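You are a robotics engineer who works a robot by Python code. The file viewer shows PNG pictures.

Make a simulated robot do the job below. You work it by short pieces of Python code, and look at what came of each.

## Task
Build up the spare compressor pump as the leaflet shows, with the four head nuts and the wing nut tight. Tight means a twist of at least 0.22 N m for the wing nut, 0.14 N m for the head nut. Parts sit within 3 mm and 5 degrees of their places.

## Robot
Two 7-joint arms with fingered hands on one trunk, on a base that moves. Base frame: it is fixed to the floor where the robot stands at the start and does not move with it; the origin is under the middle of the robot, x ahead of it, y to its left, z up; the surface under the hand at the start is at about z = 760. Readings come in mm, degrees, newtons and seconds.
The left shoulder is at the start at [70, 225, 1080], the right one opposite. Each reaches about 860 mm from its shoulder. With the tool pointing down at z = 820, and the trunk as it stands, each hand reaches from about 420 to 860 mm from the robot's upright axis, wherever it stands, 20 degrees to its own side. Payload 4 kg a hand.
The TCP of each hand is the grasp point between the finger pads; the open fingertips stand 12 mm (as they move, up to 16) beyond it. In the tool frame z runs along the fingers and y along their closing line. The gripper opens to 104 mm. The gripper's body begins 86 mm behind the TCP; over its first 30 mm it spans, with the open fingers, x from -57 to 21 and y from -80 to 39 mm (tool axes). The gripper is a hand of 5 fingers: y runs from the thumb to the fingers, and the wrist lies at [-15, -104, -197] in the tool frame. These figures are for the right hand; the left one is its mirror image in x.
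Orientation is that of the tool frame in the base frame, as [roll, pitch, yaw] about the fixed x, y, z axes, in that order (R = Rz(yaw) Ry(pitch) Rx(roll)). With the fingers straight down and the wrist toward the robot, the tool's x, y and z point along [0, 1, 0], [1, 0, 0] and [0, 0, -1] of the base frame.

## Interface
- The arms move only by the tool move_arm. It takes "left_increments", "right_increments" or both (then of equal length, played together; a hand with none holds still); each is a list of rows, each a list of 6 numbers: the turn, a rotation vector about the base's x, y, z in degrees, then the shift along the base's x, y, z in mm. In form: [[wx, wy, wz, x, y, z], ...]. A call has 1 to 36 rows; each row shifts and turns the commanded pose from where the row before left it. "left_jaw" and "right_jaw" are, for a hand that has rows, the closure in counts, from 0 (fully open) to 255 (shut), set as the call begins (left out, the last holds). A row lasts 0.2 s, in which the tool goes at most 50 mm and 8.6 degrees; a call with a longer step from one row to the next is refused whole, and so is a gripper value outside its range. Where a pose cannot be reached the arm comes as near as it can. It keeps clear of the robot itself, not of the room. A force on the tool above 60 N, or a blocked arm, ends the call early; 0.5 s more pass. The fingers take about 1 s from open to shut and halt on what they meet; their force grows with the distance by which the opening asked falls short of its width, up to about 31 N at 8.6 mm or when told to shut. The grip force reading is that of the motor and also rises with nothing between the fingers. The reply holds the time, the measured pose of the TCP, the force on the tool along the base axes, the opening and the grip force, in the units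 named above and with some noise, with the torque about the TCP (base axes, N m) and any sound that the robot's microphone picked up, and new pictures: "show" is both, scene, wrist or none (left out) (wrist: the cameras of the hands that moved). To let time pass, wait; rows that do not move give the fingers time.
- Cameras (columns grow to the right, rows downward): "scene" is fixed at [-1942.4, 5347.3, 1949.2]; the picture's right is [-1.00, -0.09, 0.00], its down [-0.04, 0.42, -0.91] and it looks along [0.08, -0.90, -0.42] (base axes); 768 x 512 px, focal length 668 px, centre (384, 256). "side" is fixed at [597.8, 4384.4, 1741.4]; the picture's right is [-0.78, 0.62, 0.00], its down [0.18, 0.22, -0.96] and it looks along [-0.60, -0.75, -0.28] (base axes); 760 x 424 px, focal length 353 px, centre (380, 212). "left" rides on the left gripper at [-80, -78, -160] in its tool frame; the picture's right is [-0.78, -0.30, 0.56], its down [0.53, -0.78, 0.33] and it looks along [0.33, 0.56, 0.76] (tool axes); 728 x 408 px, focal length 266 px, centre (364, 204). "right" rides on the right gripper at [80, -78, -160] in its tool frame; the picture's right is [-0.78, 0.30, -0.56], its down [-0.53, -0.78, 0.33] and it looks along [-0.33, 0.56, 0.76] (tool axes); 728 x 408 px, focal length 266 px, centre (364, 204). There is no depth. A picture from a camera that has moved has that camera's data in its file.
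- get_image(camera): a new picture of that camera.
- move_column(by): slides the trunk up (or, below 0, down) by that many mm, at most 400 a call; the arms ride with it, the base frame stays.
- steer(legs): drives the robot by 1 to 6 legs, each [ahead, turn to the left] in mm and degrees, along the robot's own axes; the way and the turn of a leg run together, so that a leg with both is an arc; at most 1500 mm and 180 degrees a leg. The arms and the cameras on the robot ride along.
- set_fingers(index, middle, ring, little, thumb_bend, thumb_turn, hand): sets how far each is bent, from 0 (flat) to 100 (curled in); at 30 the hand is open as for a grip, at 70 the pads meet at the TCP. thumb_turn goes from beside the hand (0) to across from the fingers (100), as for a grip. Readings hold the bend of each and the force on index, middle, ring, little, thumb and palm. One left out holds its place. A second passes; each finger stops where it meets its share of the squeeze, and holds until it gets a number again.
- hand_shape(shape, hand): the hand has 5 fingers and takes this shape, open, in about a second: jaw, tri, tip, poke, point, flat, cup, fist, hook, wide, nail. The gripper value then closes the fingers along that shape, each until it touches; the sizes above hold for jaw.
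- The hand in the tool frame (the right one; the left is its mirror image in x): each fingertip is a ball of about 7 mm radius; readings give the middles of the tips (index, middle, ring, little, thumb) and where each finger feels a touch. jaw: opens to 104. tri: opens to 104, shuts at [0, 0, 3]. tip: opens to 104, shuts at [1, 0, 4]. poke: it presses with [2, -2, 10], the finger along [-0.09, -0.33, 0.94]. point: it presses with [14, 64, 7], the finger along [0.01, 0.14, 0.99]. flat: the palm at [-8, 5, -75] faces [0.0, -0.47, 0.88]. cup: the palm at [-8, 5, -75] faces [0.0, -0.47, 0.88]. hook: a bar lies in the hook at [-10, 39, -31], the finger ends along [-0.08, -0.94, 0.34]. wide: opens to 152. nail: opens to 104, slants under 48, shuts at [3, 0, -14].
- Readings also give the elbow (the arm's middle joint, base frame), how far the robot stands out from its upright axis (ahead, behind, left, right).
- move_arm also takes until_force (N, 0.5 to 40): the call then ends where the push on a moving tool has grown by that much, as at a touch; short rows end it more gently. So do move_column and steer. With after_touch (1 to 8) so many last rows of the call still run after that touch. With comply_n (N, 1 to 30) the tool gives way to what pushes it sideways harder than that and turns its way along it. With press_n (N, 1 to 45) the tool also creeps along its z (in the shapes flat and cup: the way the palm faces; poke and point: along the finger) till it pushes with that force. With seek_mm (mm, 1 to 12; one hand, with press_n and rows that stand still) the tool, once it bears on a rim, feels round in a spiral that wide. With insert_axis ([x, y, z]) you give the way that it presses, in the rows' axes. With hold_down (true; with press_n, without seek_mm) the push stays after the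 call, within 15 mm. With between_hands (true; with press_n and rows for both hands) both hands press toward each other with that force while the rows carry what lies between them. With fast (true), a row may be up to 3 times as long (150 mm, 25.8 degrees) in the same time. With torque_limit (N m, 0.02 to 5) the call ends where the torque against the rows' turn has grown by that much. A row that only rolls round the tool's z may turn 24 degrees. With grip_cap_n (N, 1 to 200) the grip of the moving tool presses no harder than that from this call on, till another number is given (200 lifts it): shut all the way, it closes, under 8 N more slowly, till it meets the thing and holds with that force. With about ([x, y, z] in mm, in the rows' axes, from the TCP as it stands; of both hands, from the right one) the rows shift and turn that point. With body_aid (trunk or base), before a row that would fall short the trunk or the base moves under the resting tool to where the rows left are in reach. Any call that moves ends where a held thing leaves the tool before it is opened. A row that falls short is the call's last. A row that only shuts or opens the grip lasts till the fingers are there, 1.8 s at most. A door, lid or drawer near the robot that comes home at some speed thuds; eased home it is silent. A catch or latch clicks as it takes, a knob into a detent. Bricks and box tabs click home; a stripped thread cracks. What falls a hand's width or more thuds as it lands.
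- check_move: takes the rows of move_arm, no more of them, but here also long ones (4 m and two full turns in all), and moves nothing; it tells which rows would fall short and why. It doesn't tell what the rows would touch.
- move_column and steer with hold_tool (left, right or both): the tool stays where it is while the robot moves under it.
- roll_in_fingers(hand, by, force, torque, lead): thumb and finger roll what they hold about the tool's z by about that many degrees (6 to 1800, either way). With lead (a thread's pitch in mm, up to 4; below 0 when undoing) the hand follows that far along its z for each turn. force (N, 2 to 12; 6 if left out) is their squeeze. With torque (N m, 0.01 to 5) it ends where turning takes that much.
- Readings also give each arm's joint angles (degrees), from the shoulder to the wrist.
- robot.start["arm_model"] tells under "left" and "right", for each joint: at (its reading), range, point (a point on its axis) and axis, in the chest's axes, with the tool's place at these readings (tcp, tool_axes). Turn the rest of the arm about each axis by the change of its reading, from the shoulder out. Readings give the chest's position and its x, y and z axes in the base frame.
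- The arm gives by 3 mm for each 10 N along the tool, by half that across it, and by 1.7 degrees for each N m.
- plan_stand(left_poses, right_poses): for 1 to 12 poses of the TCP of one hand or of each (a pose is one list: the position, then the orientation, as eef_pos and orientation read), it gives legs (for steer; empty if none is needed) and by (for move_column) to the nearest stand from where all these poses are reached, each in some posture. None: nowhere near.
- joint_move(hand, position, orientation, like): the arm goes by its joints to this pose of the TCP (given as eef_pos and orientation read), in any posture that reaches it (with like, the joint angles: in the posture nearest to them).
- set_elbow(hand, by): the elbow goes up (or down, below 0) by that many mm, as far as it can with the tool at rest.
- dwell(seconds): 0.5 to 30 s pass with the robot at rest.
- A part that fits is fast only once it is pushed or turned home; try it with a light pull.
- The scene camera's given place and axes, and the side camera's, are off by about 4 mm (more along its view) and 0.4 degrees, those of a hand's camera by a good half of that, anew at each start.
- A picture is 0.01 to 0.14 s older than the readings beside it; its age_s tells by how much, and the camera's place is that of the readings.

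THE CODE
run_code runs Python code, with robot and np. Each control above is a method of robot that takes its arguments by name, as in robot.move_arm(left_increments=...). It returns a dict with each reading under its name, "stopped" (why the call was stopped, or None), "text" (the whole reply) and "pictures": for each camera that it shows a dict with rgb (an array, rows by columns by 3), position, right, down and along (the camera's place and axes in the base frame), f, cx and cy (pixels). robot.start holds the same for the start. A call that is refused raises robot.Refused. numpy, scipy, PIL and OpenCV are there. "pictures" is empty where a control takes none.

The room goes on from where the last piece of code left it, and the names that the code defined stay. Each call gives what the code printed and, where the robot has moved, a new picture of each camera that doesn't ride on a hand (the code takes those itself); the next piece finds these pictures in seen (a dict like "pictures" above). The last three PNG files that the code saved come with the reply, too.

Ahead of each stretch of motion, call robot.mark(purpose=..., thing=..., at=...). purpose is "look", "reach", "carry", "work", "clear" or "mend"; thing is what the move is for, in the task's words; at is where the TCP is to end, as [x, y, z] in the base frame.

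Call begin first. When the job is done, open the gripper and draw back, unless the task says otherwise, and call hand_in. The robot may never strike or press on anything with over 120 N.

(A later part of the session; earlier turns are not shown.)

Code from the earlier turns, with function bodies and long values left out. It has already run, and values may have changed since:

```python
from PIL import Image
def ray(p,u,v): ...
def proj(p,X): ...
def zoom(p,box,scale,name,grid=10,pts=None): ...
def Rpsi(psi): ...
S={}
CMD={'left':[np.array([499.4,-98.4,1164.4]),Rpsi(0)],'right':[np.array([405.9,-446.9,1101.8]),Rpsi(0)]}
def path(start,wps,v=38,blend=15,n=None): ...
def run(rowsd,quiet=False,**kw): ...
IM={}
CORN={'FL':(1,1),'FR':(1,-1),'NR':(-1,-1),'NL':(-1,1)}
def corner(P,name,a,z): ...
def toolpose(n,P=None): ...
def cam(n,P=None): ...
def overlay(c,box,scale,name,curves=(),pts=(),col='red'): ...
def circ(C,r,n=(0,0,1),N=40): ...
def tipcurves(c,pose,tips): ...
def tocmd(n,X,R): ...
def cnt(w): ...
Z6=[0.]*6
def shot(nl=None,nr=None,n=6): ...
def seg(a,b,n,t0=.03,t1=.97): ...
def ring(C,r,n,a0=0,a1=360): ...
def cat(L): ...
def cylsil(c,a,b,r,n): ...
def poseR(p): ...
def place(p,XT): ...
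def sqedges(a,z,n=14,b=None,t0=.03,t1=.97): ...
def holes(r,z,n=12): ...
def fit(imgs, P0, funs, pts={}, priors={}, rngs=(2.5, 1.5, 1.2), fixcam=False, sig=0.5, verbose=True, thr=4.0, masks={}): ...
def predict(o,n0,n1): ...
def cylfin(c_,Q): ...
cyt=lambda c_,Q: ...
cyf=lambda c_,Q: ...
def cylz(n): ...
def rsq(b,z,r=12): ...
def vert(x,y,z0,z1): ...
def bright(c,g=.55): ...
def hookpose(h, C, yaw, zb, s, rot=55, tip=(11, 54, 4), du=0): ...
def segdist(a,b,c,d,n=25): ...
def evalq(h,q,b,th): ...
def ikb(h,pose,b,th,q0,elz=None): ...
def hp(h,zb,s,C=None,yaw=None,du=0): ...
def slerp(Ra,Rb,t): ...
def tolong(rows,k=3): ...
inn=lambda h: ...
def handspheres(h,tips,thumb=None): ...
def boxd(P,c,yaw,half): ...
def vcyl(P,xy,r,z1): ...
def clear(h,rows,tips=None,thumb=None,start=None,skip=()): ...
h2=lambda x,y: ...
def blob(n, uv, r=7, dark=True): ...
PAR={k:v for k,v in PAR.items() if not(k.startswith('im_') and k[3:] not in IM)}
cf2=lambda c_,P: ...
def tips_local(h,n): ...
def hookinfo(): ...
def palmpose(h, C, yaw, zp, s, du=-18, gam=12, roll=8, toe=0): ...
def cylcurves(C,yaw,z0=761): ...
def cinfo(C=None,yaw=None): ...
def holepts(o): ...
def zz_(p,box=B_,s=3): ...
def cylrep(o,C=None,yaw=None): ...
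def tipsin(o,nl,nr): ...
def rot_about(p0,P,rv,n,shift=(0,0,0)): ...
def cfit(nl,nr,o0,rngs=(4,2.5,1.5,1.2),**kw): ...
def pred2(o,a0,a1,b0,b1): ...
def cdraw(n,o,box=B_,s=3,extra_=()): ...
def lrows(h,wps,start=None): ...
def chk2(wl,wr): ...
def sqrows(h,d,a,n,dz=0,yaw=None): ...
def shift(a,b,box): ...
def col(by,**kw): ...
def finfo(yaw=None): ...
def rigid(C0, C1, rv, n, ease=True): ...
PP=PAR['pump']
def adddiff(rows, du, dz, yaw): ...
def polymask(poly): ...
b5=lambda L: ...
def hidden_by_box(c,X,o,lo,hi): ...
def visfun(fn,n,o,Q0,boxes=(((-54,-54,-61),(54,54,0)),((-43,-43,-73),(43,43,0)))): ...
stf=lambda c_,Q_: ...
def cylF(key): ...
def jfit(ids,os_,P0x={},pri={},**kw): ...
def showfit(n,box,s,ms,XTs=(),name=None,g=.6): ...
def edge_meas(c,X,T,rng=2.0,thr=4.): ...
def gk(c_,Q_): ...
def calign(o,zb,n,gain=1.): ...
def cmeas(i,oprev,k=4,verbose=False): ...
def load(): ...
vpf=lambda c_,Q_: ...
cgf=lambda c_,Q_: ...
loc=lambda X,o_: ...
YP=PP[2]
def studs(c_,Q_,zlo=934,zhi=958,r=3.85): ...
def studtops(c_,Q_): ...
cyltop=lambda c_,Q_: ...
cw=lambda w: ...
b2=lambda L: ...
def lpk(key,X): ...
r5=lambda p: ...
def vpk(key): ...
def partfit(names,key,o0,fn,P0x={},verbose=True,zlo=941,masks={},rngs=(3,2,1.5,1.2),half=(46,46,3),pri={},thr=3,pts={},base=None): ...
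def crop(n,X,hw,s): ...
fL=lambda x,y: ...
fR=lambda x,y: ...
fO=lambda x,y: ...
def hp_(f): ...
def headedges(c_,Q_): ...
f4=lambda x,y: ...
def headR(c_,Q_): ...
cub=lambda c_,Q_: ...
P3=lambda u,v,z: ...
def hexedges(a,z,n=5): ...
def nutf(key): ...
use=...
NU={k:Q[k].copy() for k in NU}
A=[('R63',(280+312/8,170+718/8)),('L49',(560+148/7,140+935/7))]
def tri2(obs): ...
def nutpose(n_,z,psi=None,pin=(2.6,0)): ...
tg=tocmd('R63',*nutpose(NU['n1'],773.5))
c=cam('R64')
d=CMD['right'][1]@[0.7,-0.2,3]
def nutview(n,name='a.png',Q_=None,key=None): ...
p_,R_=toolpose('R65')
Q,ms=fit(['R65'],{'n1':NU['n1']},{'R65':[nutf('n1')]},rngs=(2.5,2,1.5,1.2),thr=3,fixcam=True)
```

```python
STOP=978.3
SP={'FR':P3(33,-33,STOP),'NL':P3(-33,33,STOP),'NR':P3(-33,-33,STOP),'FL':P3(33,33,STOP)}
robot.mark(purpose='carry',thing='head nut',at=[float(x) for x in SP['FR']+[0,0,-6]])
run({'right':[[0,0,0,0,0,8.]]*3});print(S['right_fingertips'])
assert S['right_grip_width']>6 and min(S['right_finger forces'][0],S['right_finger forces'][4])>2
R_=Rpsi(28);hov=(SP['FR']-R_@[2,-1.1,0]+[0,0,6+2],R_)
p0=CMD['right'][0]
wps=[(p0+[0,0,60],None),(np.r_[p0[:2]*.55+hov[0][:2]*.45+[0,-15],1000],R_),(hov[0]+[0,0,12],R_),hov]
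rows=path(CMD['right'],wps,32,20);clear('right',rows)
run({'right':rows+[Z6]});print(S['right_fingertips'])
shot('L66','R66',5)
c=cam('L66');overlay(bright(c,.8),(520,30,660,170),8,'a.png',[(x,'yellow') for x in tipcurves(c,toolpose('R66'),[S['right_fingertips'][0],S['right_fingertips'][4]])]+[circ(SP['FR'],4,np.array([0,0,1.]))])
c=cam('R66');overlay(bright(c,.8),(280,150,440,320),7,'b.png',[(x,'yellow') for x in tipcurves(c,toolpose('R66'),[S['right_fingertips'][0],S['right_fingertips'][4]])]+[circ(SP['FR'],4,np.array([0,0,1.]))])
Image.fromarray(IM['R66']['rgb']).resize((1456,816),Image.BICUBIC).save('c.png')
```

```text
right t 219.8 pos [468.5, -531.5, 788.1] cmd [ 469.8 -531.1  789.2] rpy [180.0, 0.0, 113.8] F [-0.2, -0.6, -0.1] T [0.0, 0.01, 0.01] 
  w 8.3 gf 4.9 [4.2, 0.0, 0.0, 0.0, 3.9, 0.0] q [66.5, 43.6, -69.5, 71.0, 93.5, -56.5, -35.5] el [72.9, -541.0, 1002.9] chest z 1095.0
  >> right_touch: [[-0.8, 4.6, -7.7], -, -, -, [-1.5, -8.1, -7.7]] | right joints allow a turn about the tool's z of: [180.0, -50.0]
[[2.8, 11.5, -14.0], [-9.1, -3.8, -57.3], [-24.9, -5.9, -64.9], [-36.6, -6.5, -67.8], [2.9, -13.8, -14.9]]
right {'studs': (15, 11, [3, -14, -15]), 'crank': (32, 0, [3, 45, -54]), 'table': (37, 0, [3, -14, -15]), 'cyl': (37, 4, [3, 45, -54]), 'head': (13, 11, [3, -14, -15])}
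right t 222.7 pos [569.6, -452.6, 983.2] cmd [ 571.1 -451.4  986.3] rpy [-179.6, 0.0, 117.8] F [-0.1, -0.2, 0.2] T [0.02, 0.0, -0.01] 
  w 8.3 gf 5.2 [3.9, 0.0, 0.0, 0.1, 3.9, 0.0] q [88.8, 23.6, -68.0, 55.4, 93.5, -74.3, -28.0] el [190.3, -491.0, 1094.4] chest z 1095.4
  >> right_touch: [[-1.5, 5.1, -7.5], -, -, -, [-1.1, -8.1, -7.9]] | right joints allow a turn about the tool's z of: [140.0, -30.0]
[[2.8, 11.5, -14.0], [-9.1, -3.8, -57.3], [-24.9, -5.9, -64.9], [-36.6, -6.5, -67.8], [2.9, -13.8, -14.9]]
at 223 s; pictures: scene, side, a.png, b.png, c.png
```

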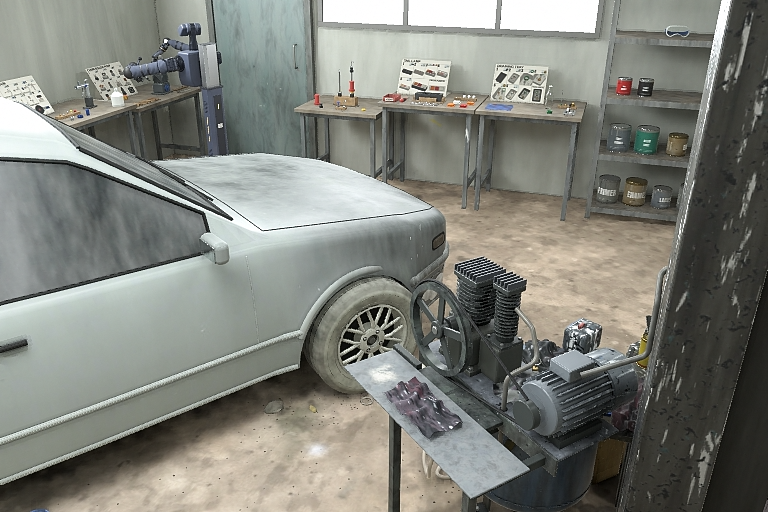

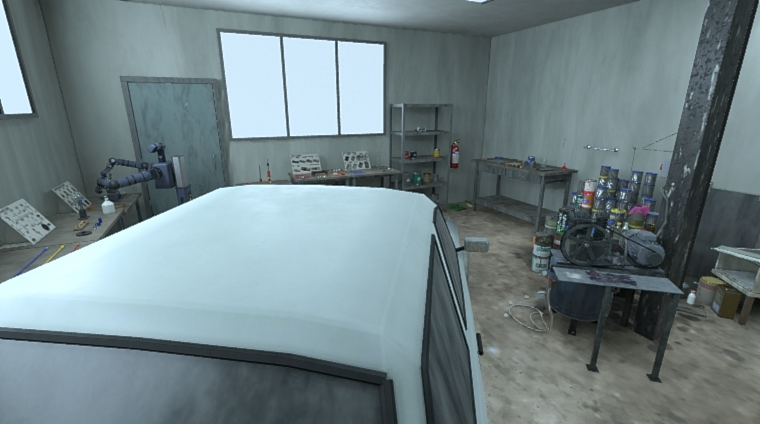

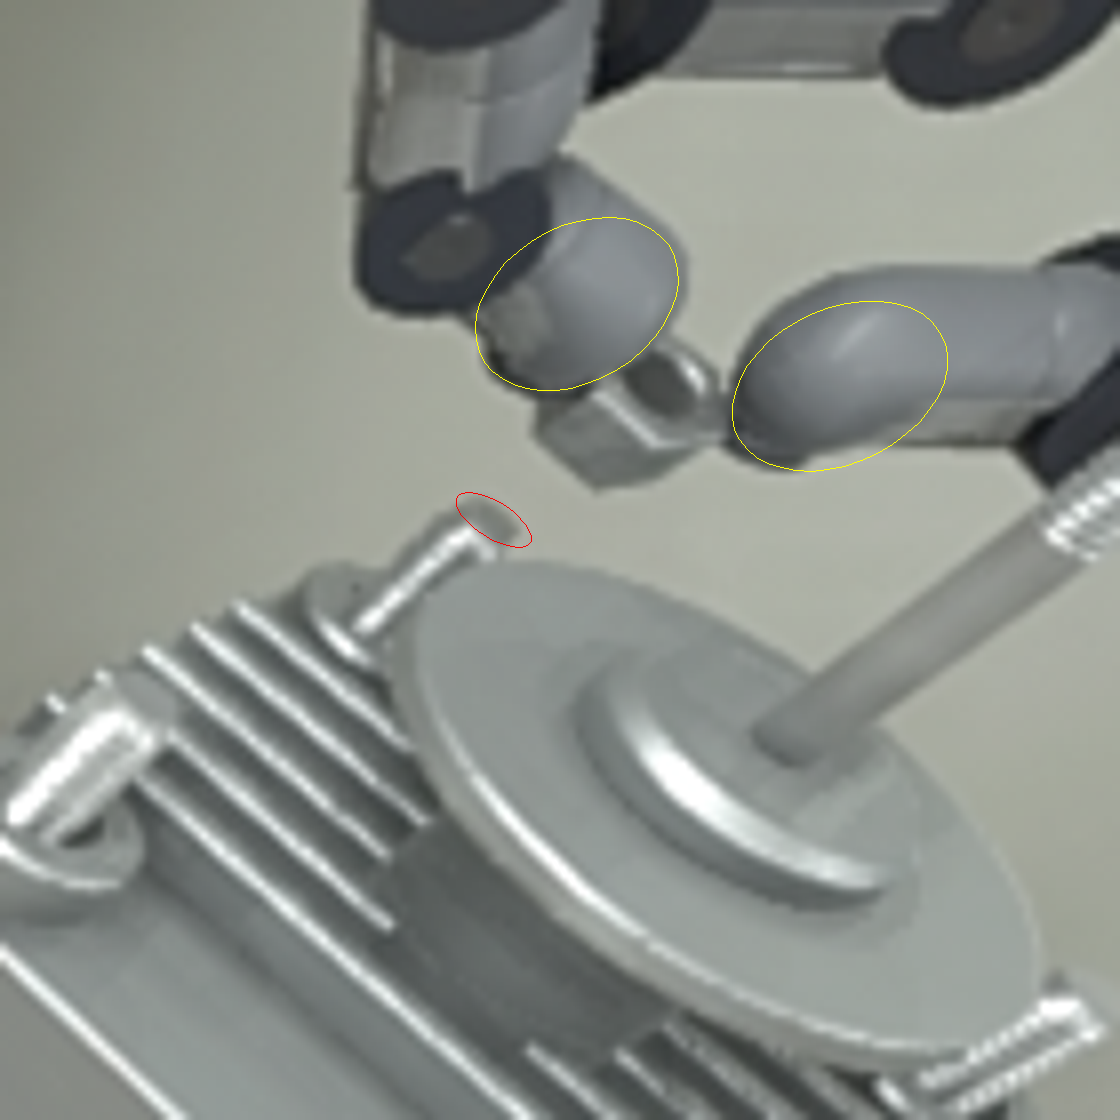

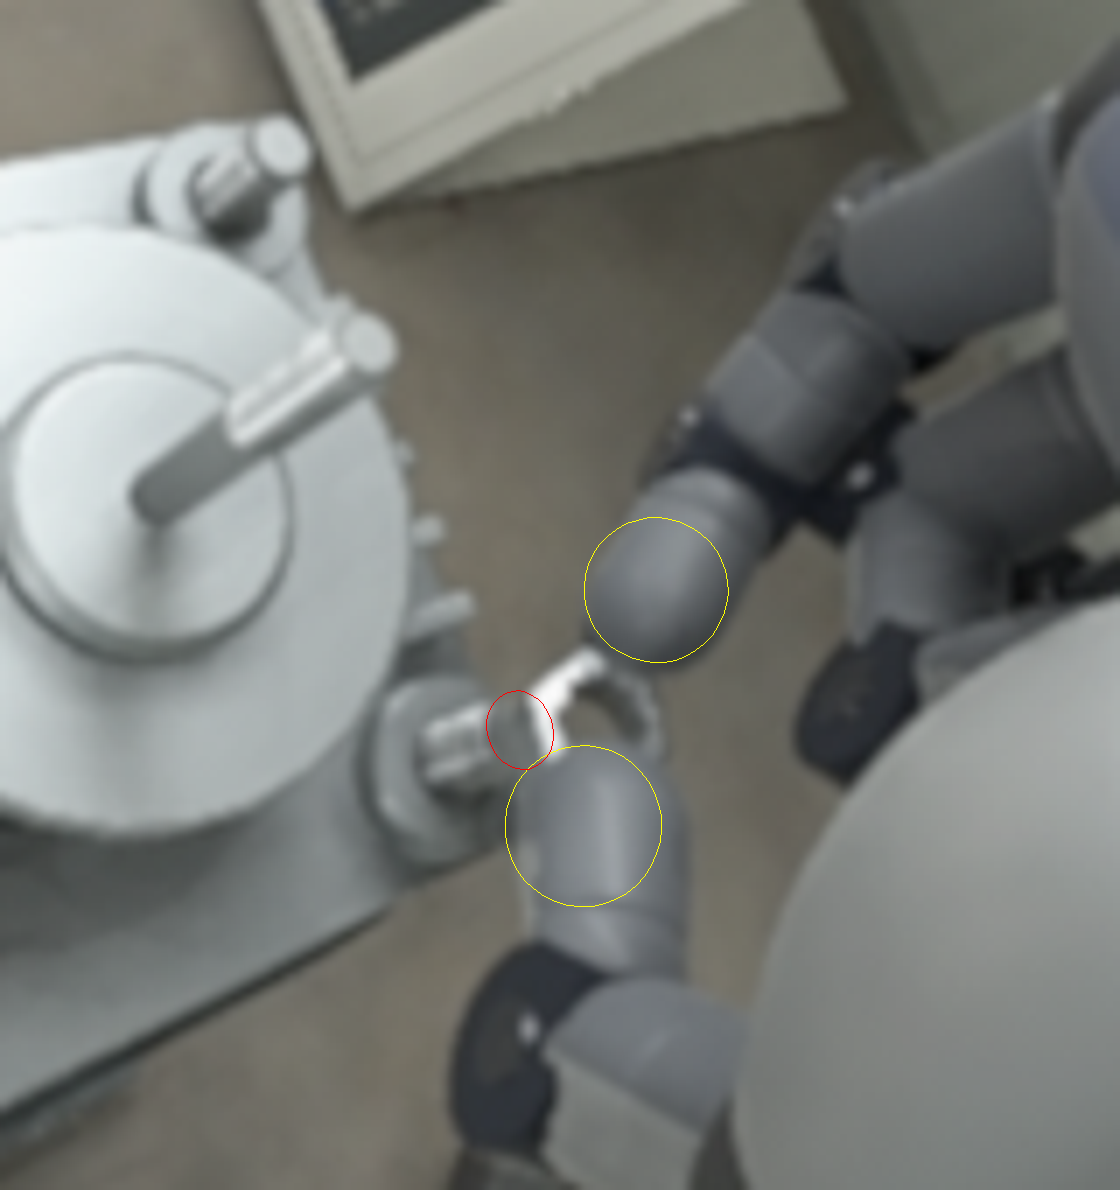

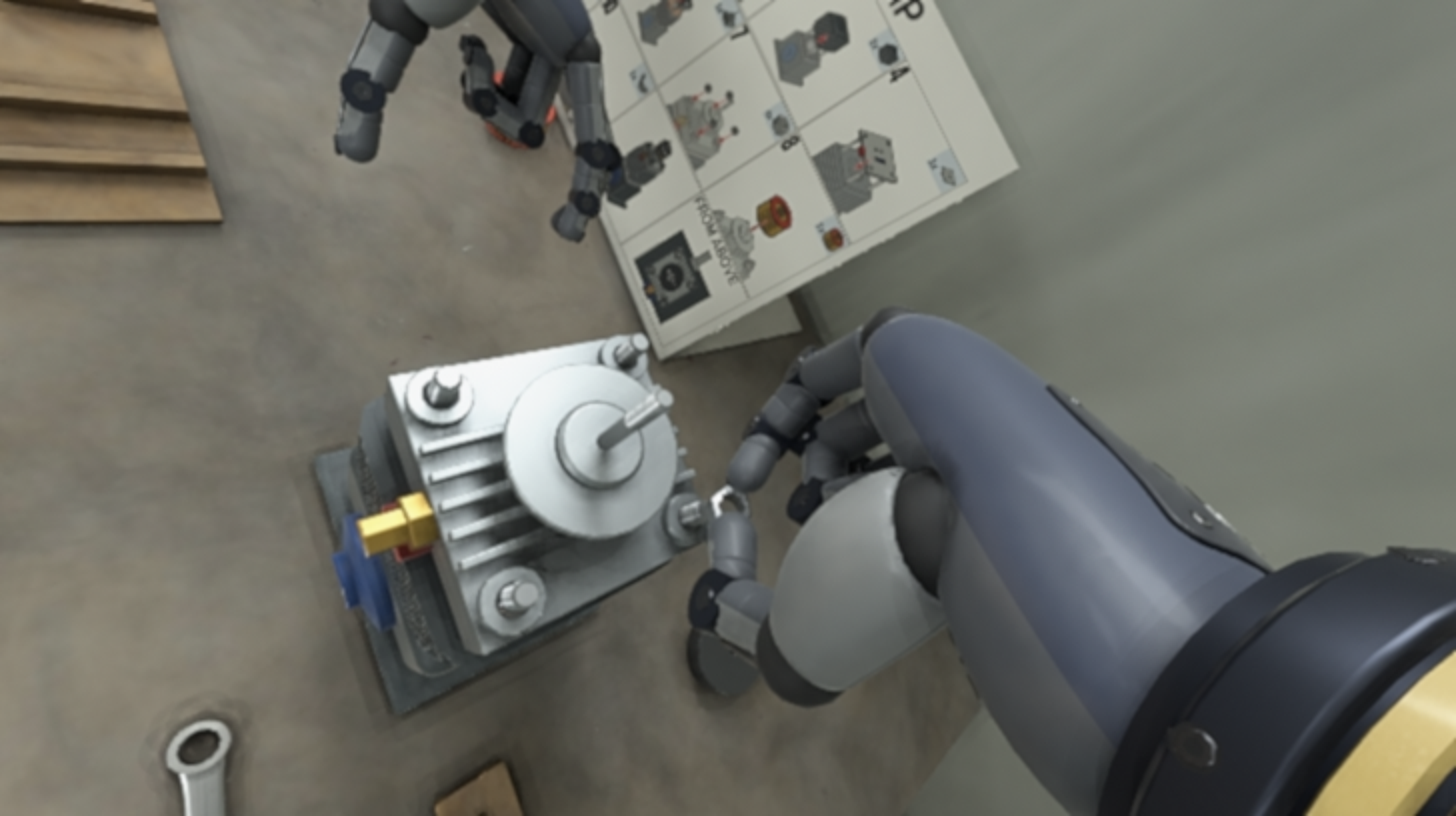

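```python
HS_=np.array([PP[0],PP[1],965.8,0,0,YP]);PAR['hd']=HS_.copy()
def vis_head(c,X):
    # hidden by the filter seat (disc) or its neck
    o_=c['position'];ok=np.ones(len(X),bool);zc=PAR['hd'][2]
    for z,r_ in((zc+19.7,28.6),(zc+17.5,28.6),(zc+12,14),(zc+5,14),(zc+23.4,14)):
        t=(z-o_[2])/(X[:,2]-o_[2]);P_=o_+t[:,None]*(X-o_);ok&=~((t<.995)&(t>0)&(np.linalg.norm(P_[:,:2]-PAR['hd'][:2],axis=1)<r_))
    return ok
def headfix(n):
    def f_(c_,Q_):
        s=Q_['hs'];r_=Q_['hr'];top=place(Q_['hd'],cat([holes(r_[1],0,16),sqedges(s[0],s[1]),ring([0,0,s[3]],r_[2],48),ring([0,0,s[4]],r_[3],20)]))
        ax=lambda z:Q_['hd'][:3]+[0,0,z]
        return cat([top,cylsil(c_,ax(28),ax(42),2.7,6)]+[ring(corner(Q_['pump'],k,33,Q_['st'][0]),Q_['st'][1],12) for k in CORN]+[cylsil(c_,corner(Q_['pump'],k,33,969),corner(Q_['pump'],k,33,975.5),3.9,5) for k in CORN])
    keep=vis_head(cam(n),f_(cam(n),PAR)[0]);return lambda c_,Q_:tuple(a[keep] for a in f_(c_,Q_))
PAR['st']=np.array([978.3,3.2])
Q,ms=fit(['L63','L66','R66'],{'hd':HS_,'st':PAR['st']},{n:[headfix(n)] for n in('L63','L66','R66')},rngs=(2.5,2,1.5,1.2),thr=3,priors={'hd':(HS_,np.array([.6,.6,1,.1,.1,.6]))})
PAR['hd']=Q['hd'].copy();PAR['st']=Q['st'].copy()
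showfit('L66',(480,60,700,250),5,ms,[headfix('L66')(cam('L66'),Q)],g=.9);showfit('R66',(180,150,380,340),5,ms,[headfix('R66')(cam('R66'),Q)],g=1.2)
```

```text
hd [544.11, -410.81, 965.93, -0.09, -0.03, -13.6] +- [0.06, 0.08, 0.43, 0.09, 0.07, 0.09]
st [978.57, 3.03] +- [0.44, 0.05]
im_L63 [-0.4, -0.83, 0.19, 0.07, -0.14, -0.1] +- [0.26, 0.37, 0.47, 0.09, 0.09, 0.1]
im_L66 [-0.34, -1.02, 0.14, 0.04, -0.05, -0.03] +- [0.23, 0.35, 0.46, 0.08, 0.08, 0.08]
im_R66 [0.71, 0.14, -0.44, -0.22, 0.04, -0.02] +- [0.09, 0.07, 0.46, 0.12, 0.11, 0.07]
med res px 0.29
at 223 s; pictures: L66.png, R66.png
```

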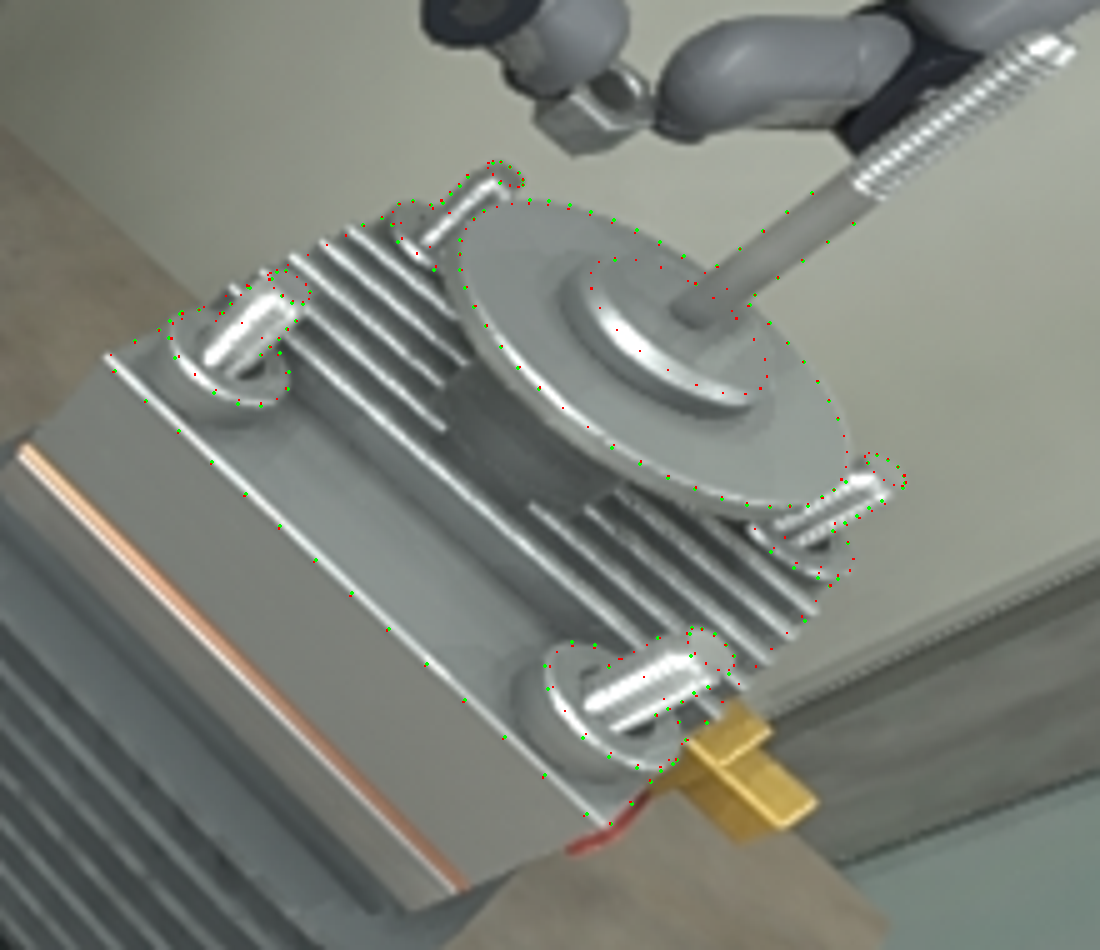

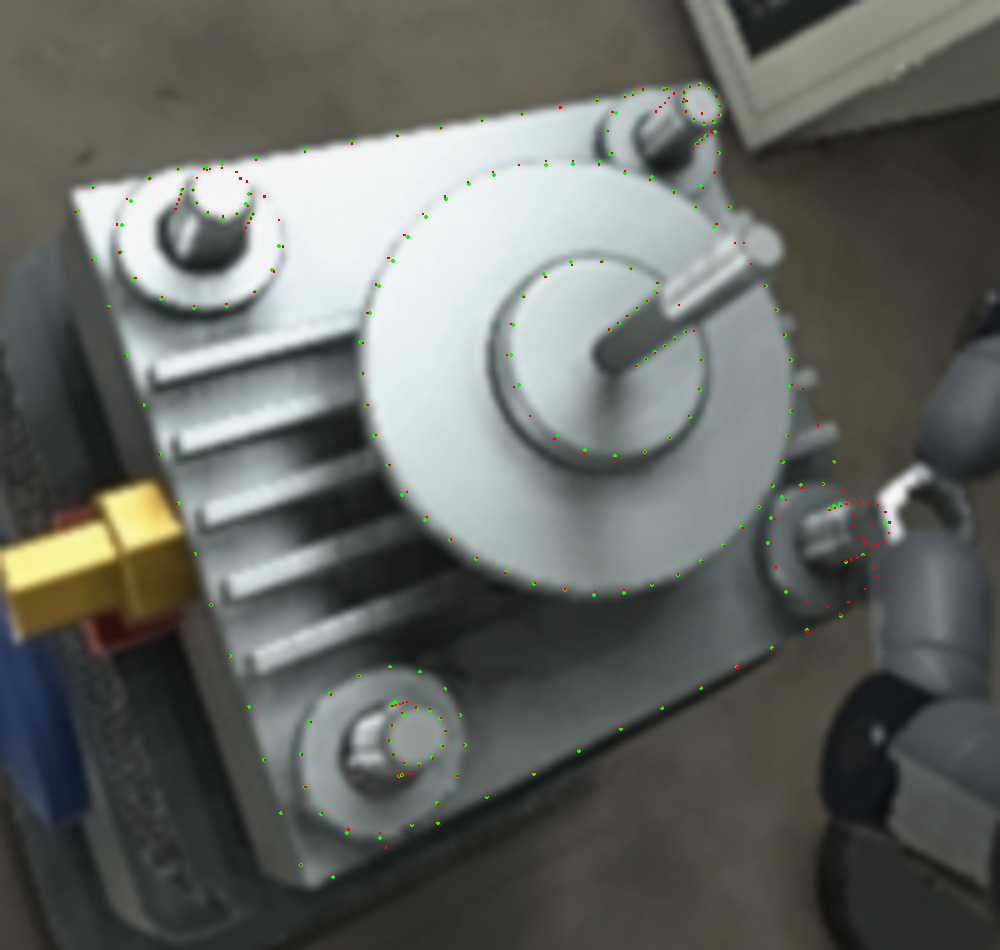

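```python
NH=6.5;NA=6.5;NR_=NA/np.cos(np.pi/6)
def nv(a,z): return (NR_*np.cos(np.radians(a)),NR_*np.sin(np.radians(a)),z)
def nutwire(o):
    R_=poseR(o);f_=lambda L:np.array(L)@R_.T+o[:3]
    return [f_([nv(a,z) for a in range(30,391,60)]) for z in (0,-NH)]+[f_([nv(a,0),nv(a,-NH)]) for a in range(30,390,60)]+[circ(o[:3],4,R_[:,2])]
fa=lambda x,y:(520+x/8,30+y/8);fb=lambda x,y:(280+x/7,150+y/7)
pts={'L66':[(lpk('nu',X),fa(*p)) for X,p in [(nv(30,0),(597,390)),(nv(90,0),(662,447)),(nv(30,-NH),(532,432)),(nv(90,-NH),(598,490)),((0,0,0),(664,380))]],
     'R66':[(lpk('nu',X),fb(*p)) for X,p in [((0,0,0),(600,718)),(nv(90,0),(530,690)),(nv(30,0),(592,648))]]}
Q,ms=fit(['L66','R66'],{'nu':np.r_[SP['FR'][:2],995,0,0,28]},{},pts=pts,rngs=(),fixcam=True);NO=Q['nu'].copy()
overlay(bright(cam('L66'),.8),(570,55,630,105),18,'a.png',nutwire(NO));overlay(bright(cam('R66'),.8),(340,228,390,278),18,'b.png',nutwire(NO))
def nuterr(o,k):
    B=o[:3]+poseR(o)@[0,0,-NH];d=B-SP[k];print('nut bottom vs stud top (x,y,z)',np.round(d,2).tolist(),'tilt',np.round(o[3:5],1).tolist(),'yaw',round(o[5],1));return d
SP={k:np.r_[v[:2],978.6] for k,v in SP.items()}
nuterr(NO,'FR');p_,R_=toolpose('R66');print('nut top in tool',(NO[:3]-p_)@R_,'axis',poseR(NO)[:,2]@R_)
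```

```text
nu [567.32, -450.93, 994.75, -16.76, -6.7, 26.54] +- [0.29, 0.3, 0.31, 3.85, 2.96, 3.19]
med res px 0.13
nut bottom vs stud top (x,y,z) [-1.15, -2.62, 9.97] tilt [-16.8, -6.7] yaw 26.5
nut top in tool [  2.6  -2.3 -11.5] axis [ 0.3  0.  -1. ]
at 223 s; pictures: a.png, b.png
```

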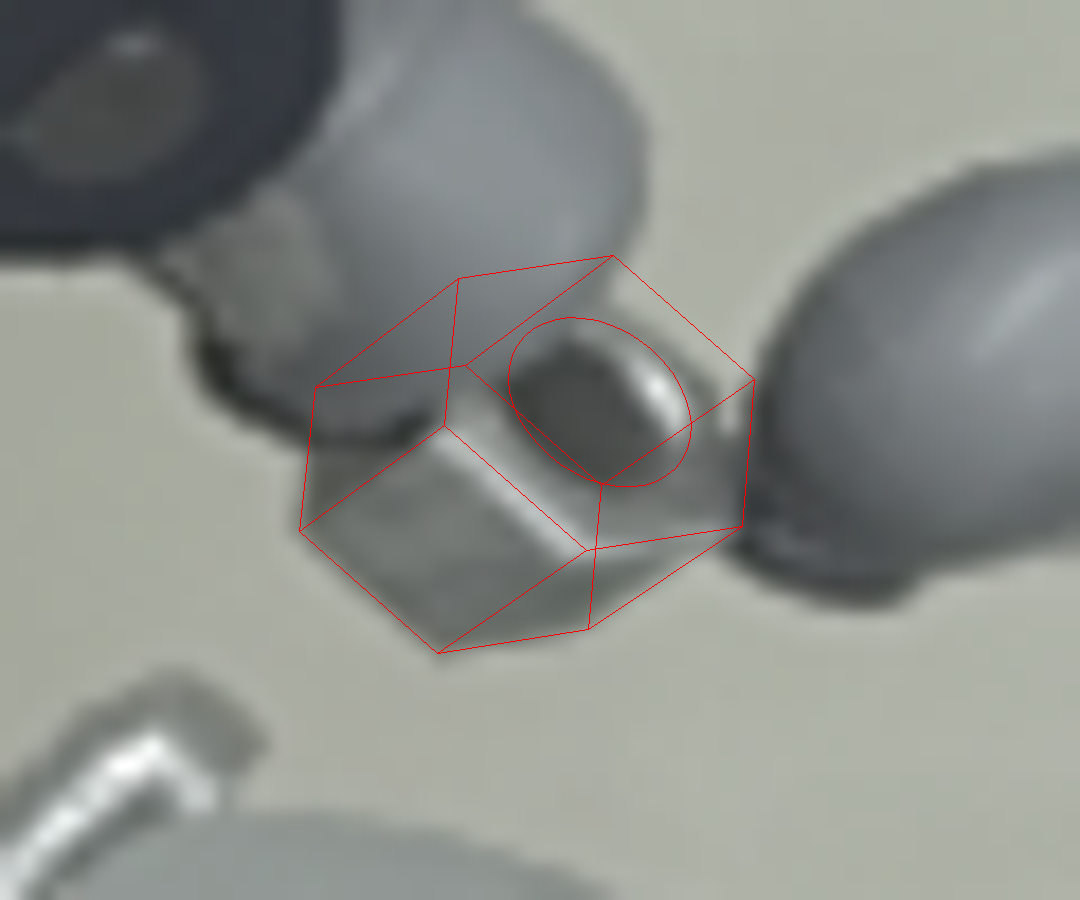

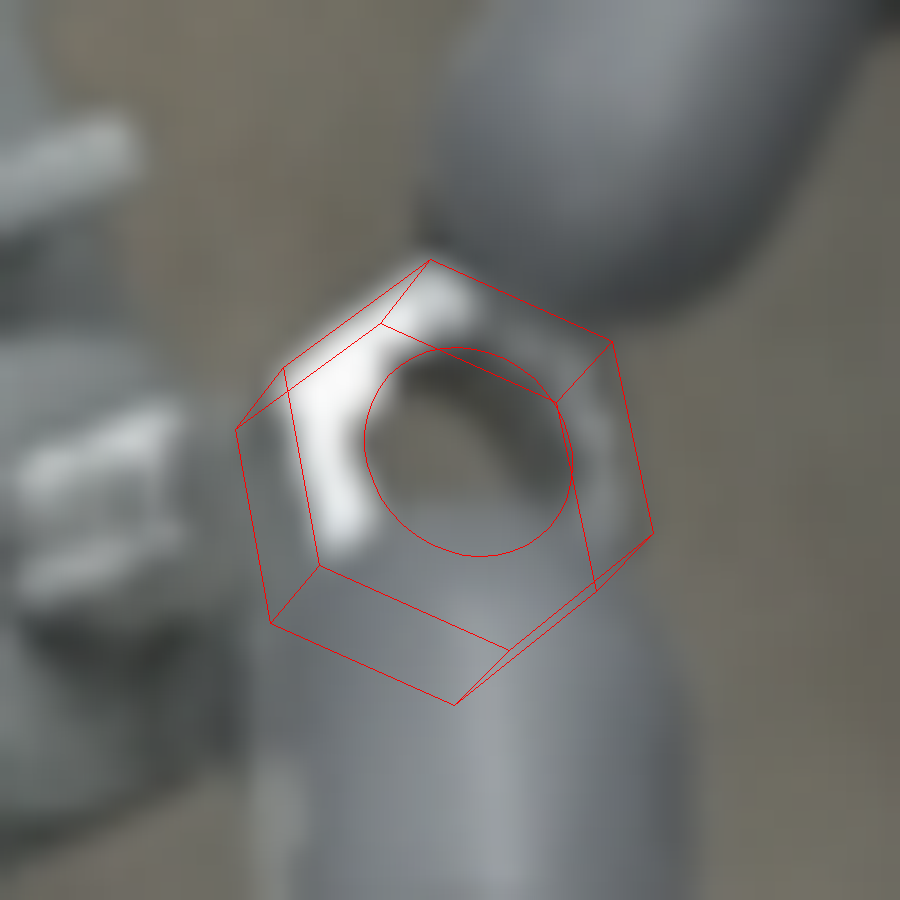

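```python
def camfix(names):
    return fit(names,{},{n:[headfix(n)] for n in names},rngs=(2.5,2,1.5,1.2),thr=3,verbose=False)
def nutedges(n,o0,key='nu',hide=()):
    c=cam(n);v=(c['position']-o0[:3])@poseR(o0);L=[]
    face=lambda a:np.cos(np.radians(a))*v[0]+np.sin(np.radians(a))*v[1]>NA+10
    for a in range(30,390,60):
        L.append(seg(nv(a,0),nv(a+60,0),4,.2,.8))
        if face(a+30): L.append(seg(nv(a,-NH),nv(a+60,-NH),4,.2,.8))
        if face(a+30)!=face(a-30): L.append(seg(nv(a,0),nv(a,-NH),4,.2,.8))
    L.append(ring([0,0,0],3.9,12));XT=cat(L);X=place(o0,XT)[0];keep=np.ones(len(X),bool)
    for B,r_ in hide:
        d=X-c['position'];t=((B-c['position'])@d.T)/(d*d).sum(1);keep&=~((np.linalg.norm(c['position']+t[:,None]*d-B,axis=1)<r_)&(t<1.01))
    XT=(XT[0][keep],XT[1][keep]);return lambda c_,Q_:place(Q_[key],XT)
def tipballs(nr):
    p_,R_=toolpose(nr);T_=np.array(S['right_fingertips'])
    return [(p_+R_@(T_[0]+[-.7,0,0]+k*np.array([0,.8,-.6])),7) for k in(0,6,12)]+[(p_+R_@(T_[4]+[-.7,0,0]+k*np.array([0,-.9,-.4])),8) for k in(0,6,12)]
def nutshow(i,o,k,hw=26):
    W_=Image.new('RGB',(1456,728))
    for j,n in enumerate(('L%d'%i,'R%d'%i)):
        c=cam(n);u,v=proj(c,SP[k]+[0,0,1]).astype(int)
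        overlay(bright(c,.8),(u-hw,v-hw,u+hw,v+hw),728//(2*hw),'t.png',(nutwire(o) if o is not None else [])+[(circ(SP[k],3.1,np.array([0,0,1.])),'cyan')]);W_.paste(Image.open('t.png'),(728*j,0))
    W_.save('t.png')
def nutmeas(i,o0,k,sd=(1,1,1,6,6,4),n=4):
    names=['L%d'%i,'R%d'%i];shot(*names,n);camfix(names)
    o0=predict(o0,'R%d'%(i-1),names[1]);hb=tipballs(names[1])
    Q,ms=fit(names,{'nu':o0},{n:[nutedges(n,o0,hide=hb)] for n in names},rngs=(2,1.5,1.2),thr=2.5,fixcam=True,priors={'nu':(o0,np.array(sd,float))},verbose=False)
    print('pred',end=' ');nuterr(o0,k);nuterr(Q['nu'],k);nutshow(i,Q['nu'],k);return Q['nu'].copy()
run({'right':path(CMD['right'],[(CMD['right'][0]+[1.3,2.2,-6.5],None)],5)+[Z6]})
NO=nutmeas(67,NO,'FR')
```

```text
right t 223.9 pos [570.9, -447.7, 977.8] cmd [ 572.4 -449.2  979.8] rpy [-179.7, 0.0, 117.7] F [0.5, 0.2, 0.8] T [0.04, 0.0, -0.02] 
  w 8.3 gf 5.2 [3.9, 0.0, 0.0, 0.0, 3.9, 0.2] q [88.1, 23.6, -68.1, 56.1, 93.1, -73.7, -27.5] el [189.8, -491.7, 1095.1] chest z 1095.4
  >> right_touch: [[-0.9, 5.1, -7.5], -, -, -, [-1.4, -8.0, -8.6]] | right joints allow a turn about the tool's z of: [140.0, -30.0]
pred nut bottom vs stud top (x,y,z) [-0.05, 0.76, 4.18] tilt [-16.8, -6.7] yaw 26.3
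nut bottom vs stud top (x,y,z) [0.29, 0.67, 3.34] tilt [-15.3, -8.2] yaw 28.2
at 224 s; pictures: scene, side, t.png
```

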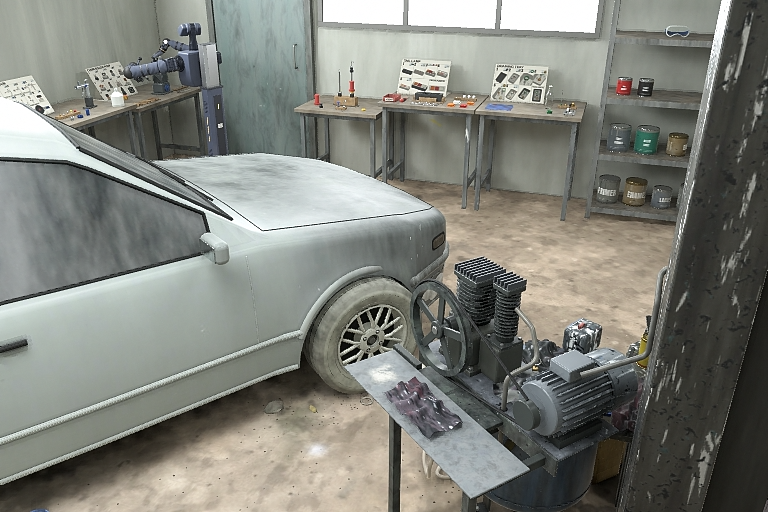

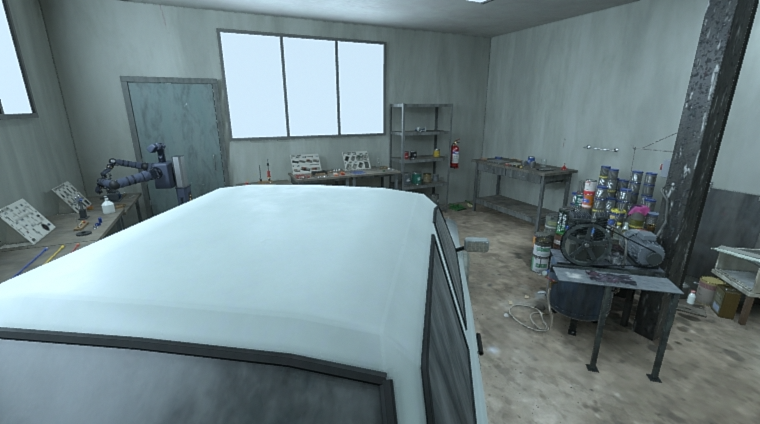

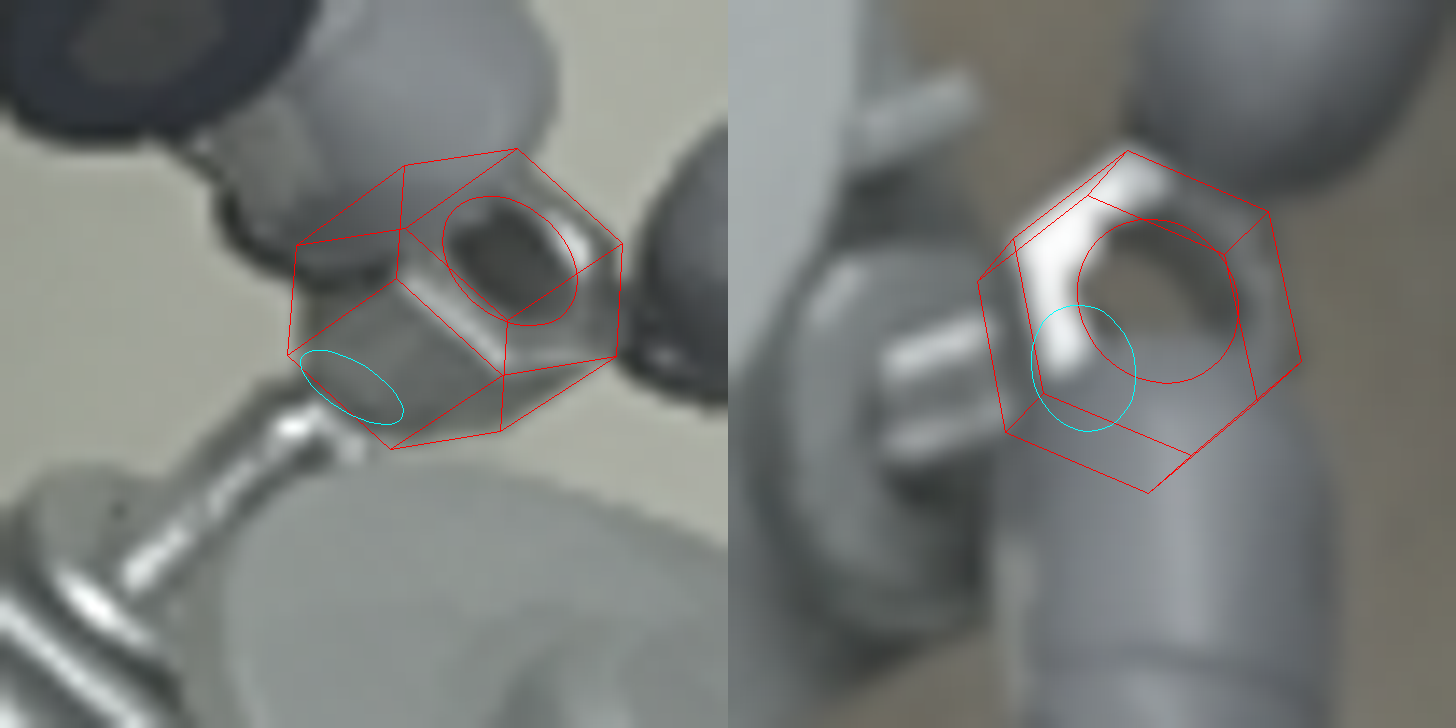

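```python
import inspect
nutshow(67,NO,'FR')
Image.fromarray(IM['L67']['rgb'] if 'rgb' in IM['L67'] else cam('L67')['rgb']).save('a.png')
Image.fromarray(cam('R67')['rgb']).save('b.png')
print(NO,SP)
print(NH)
```

```text
[ 568.6 -447.8  988.1  -15.3   -8.2   28.2] {'FR': array([ 569.2, -450.2,  978.6]), 'NL': array([ 520.6, -370.5,  978.6]), 'NR': array([ 505.1, -434.7,  978.6]), 'FL': array([ 584.7, -386. ,  978.6])}
6.5
at 224 s; pictures: t.png, a.png, b.png
```

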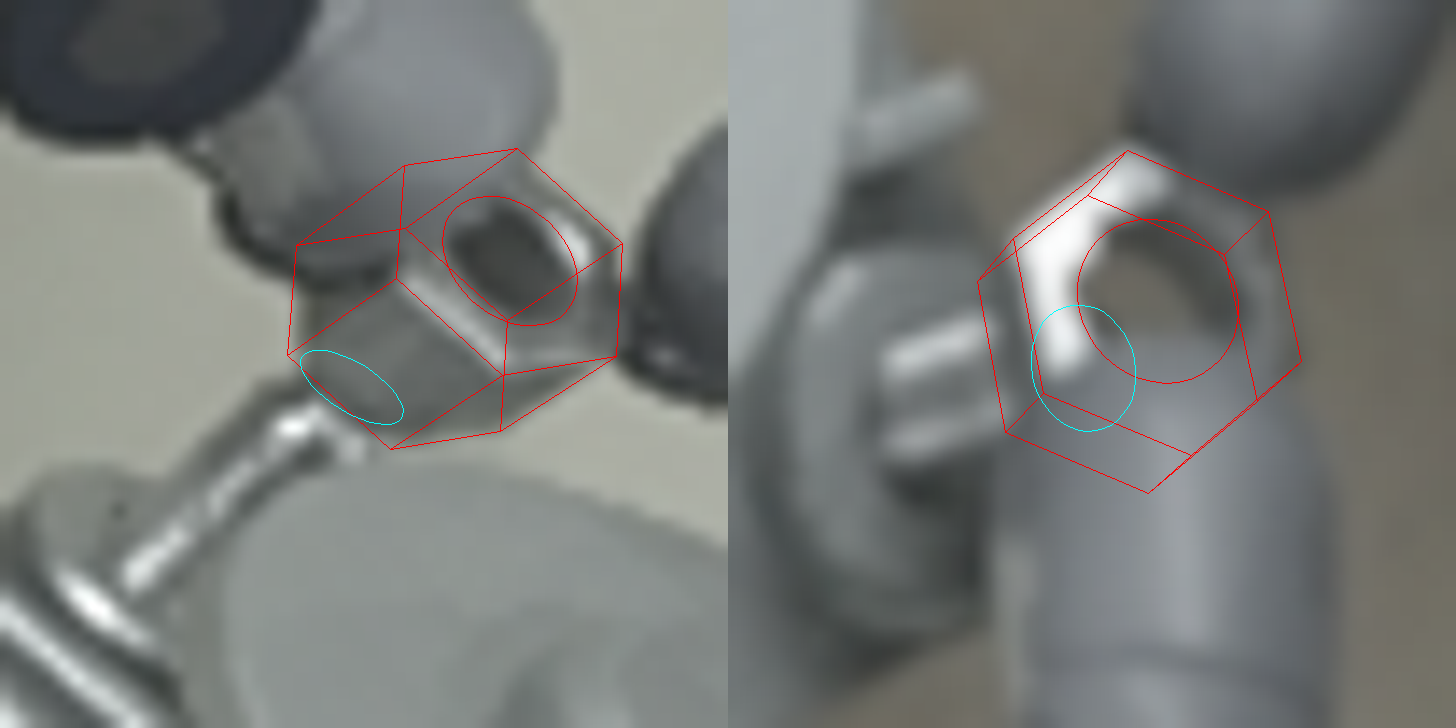

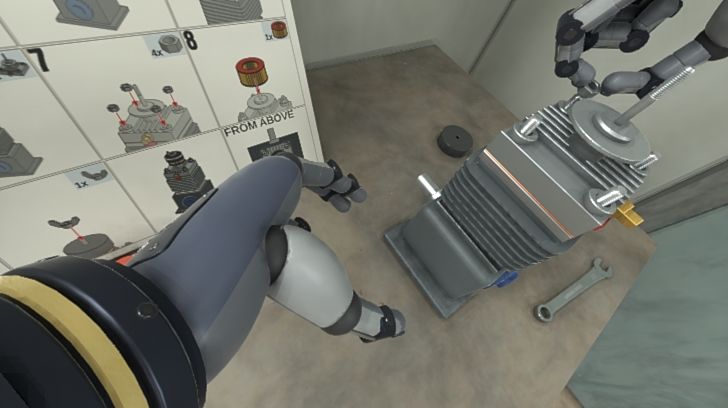

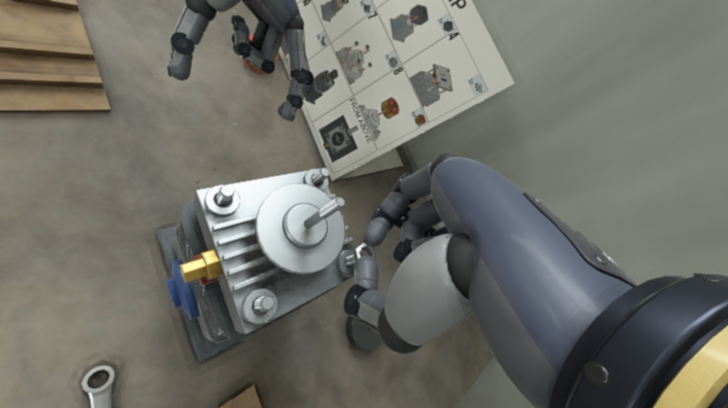

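```python
robot.mark(purpose='carry',thing='head nut 1',at=[571,-448.5,973])
run({'right':[[0,0,0,-0.1,-0.7,-1.2]]})
r=run({'right':[Z6]*5},press_n=2)
NO2=nutmeas(68,NO,'FR',sd=(1.5,1.5,2.5,14,14,4))
print(S['right_touch'],S['right_fingertips'])
```

```text
right t 224.6 pos [569.9, -450.3, 975.9] cmd [ 572.3 -449.9  978.6] rpy [-179.7, 0.0, 117.7] F [0.6, -0.3, 0.8] T [-0.03, 0.01, 0.0] 
  w 8.3 gf 5.3 [3.9, 0.1, 0.1, 0.0, 3.9, 0.0] q [88.0, 23.7, -68.0, 56.1, 93.1, -73.6, -27.6] el [186.7, -492.8, 1092.2] chest z 1095.4
  >> right_touch: [[-0.5, 5.0, -8.4], -, -, -, [-1.3, -7.8, -8.2]] | right joints allow a turn about the tool's z of: [140.0, -30.0]
right t 225.8 pos [569.5, -450.1, 972.7] cmd [ 569.5 -450.1  972.7] rpy [-179.7, 0.0, 117.7] F [-0.5, 0.2, -0.1] T [-0.01, -0.01, 0.0] 
  w 8.3 gf 4.9 [3.9, 0.0, 0.0, 0.1, 4.0, 0.1] q [87.6, 23.8, -68.1, 56.3, 92.9, -73.3, -27.7] el [186.4, -491.0, 1087.5] chest z 1095.4
  >> left_mean force: [-0.12, -0.25, 0.31] | right_mean force: [0.08, -0.03, 0.37] | right_touch: [[-0.9, 5.2, -8.3], -, -, -, [-0.9, -9.1, -8.0]] | right joints allow a turn about the tool's z of: [140.0, -30.0]
pred nut bottom vs stud top (x,y,z) [0.05, -0.07, -1.84] tilt [-15.2, -8.2] yaw 28.2
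nut bottom vs stud top (x,y,z) [0.12, 0.01, -1.61] tilt [-15.1, -9.8] yaw 28.2
[[-0.9, 5.2, -8.3], None, None, None, [-0.9, -9.1, -8.0]] [[2.8, 11.5, -14.0], [-9.1, -3.8, -57.3], [-24.9, -5.9, -64.9], [-36.6, -6.5, -67.8], [2.9, -13.8, -14.9]]
at 226 s; pictures: scene, side, t.png
```

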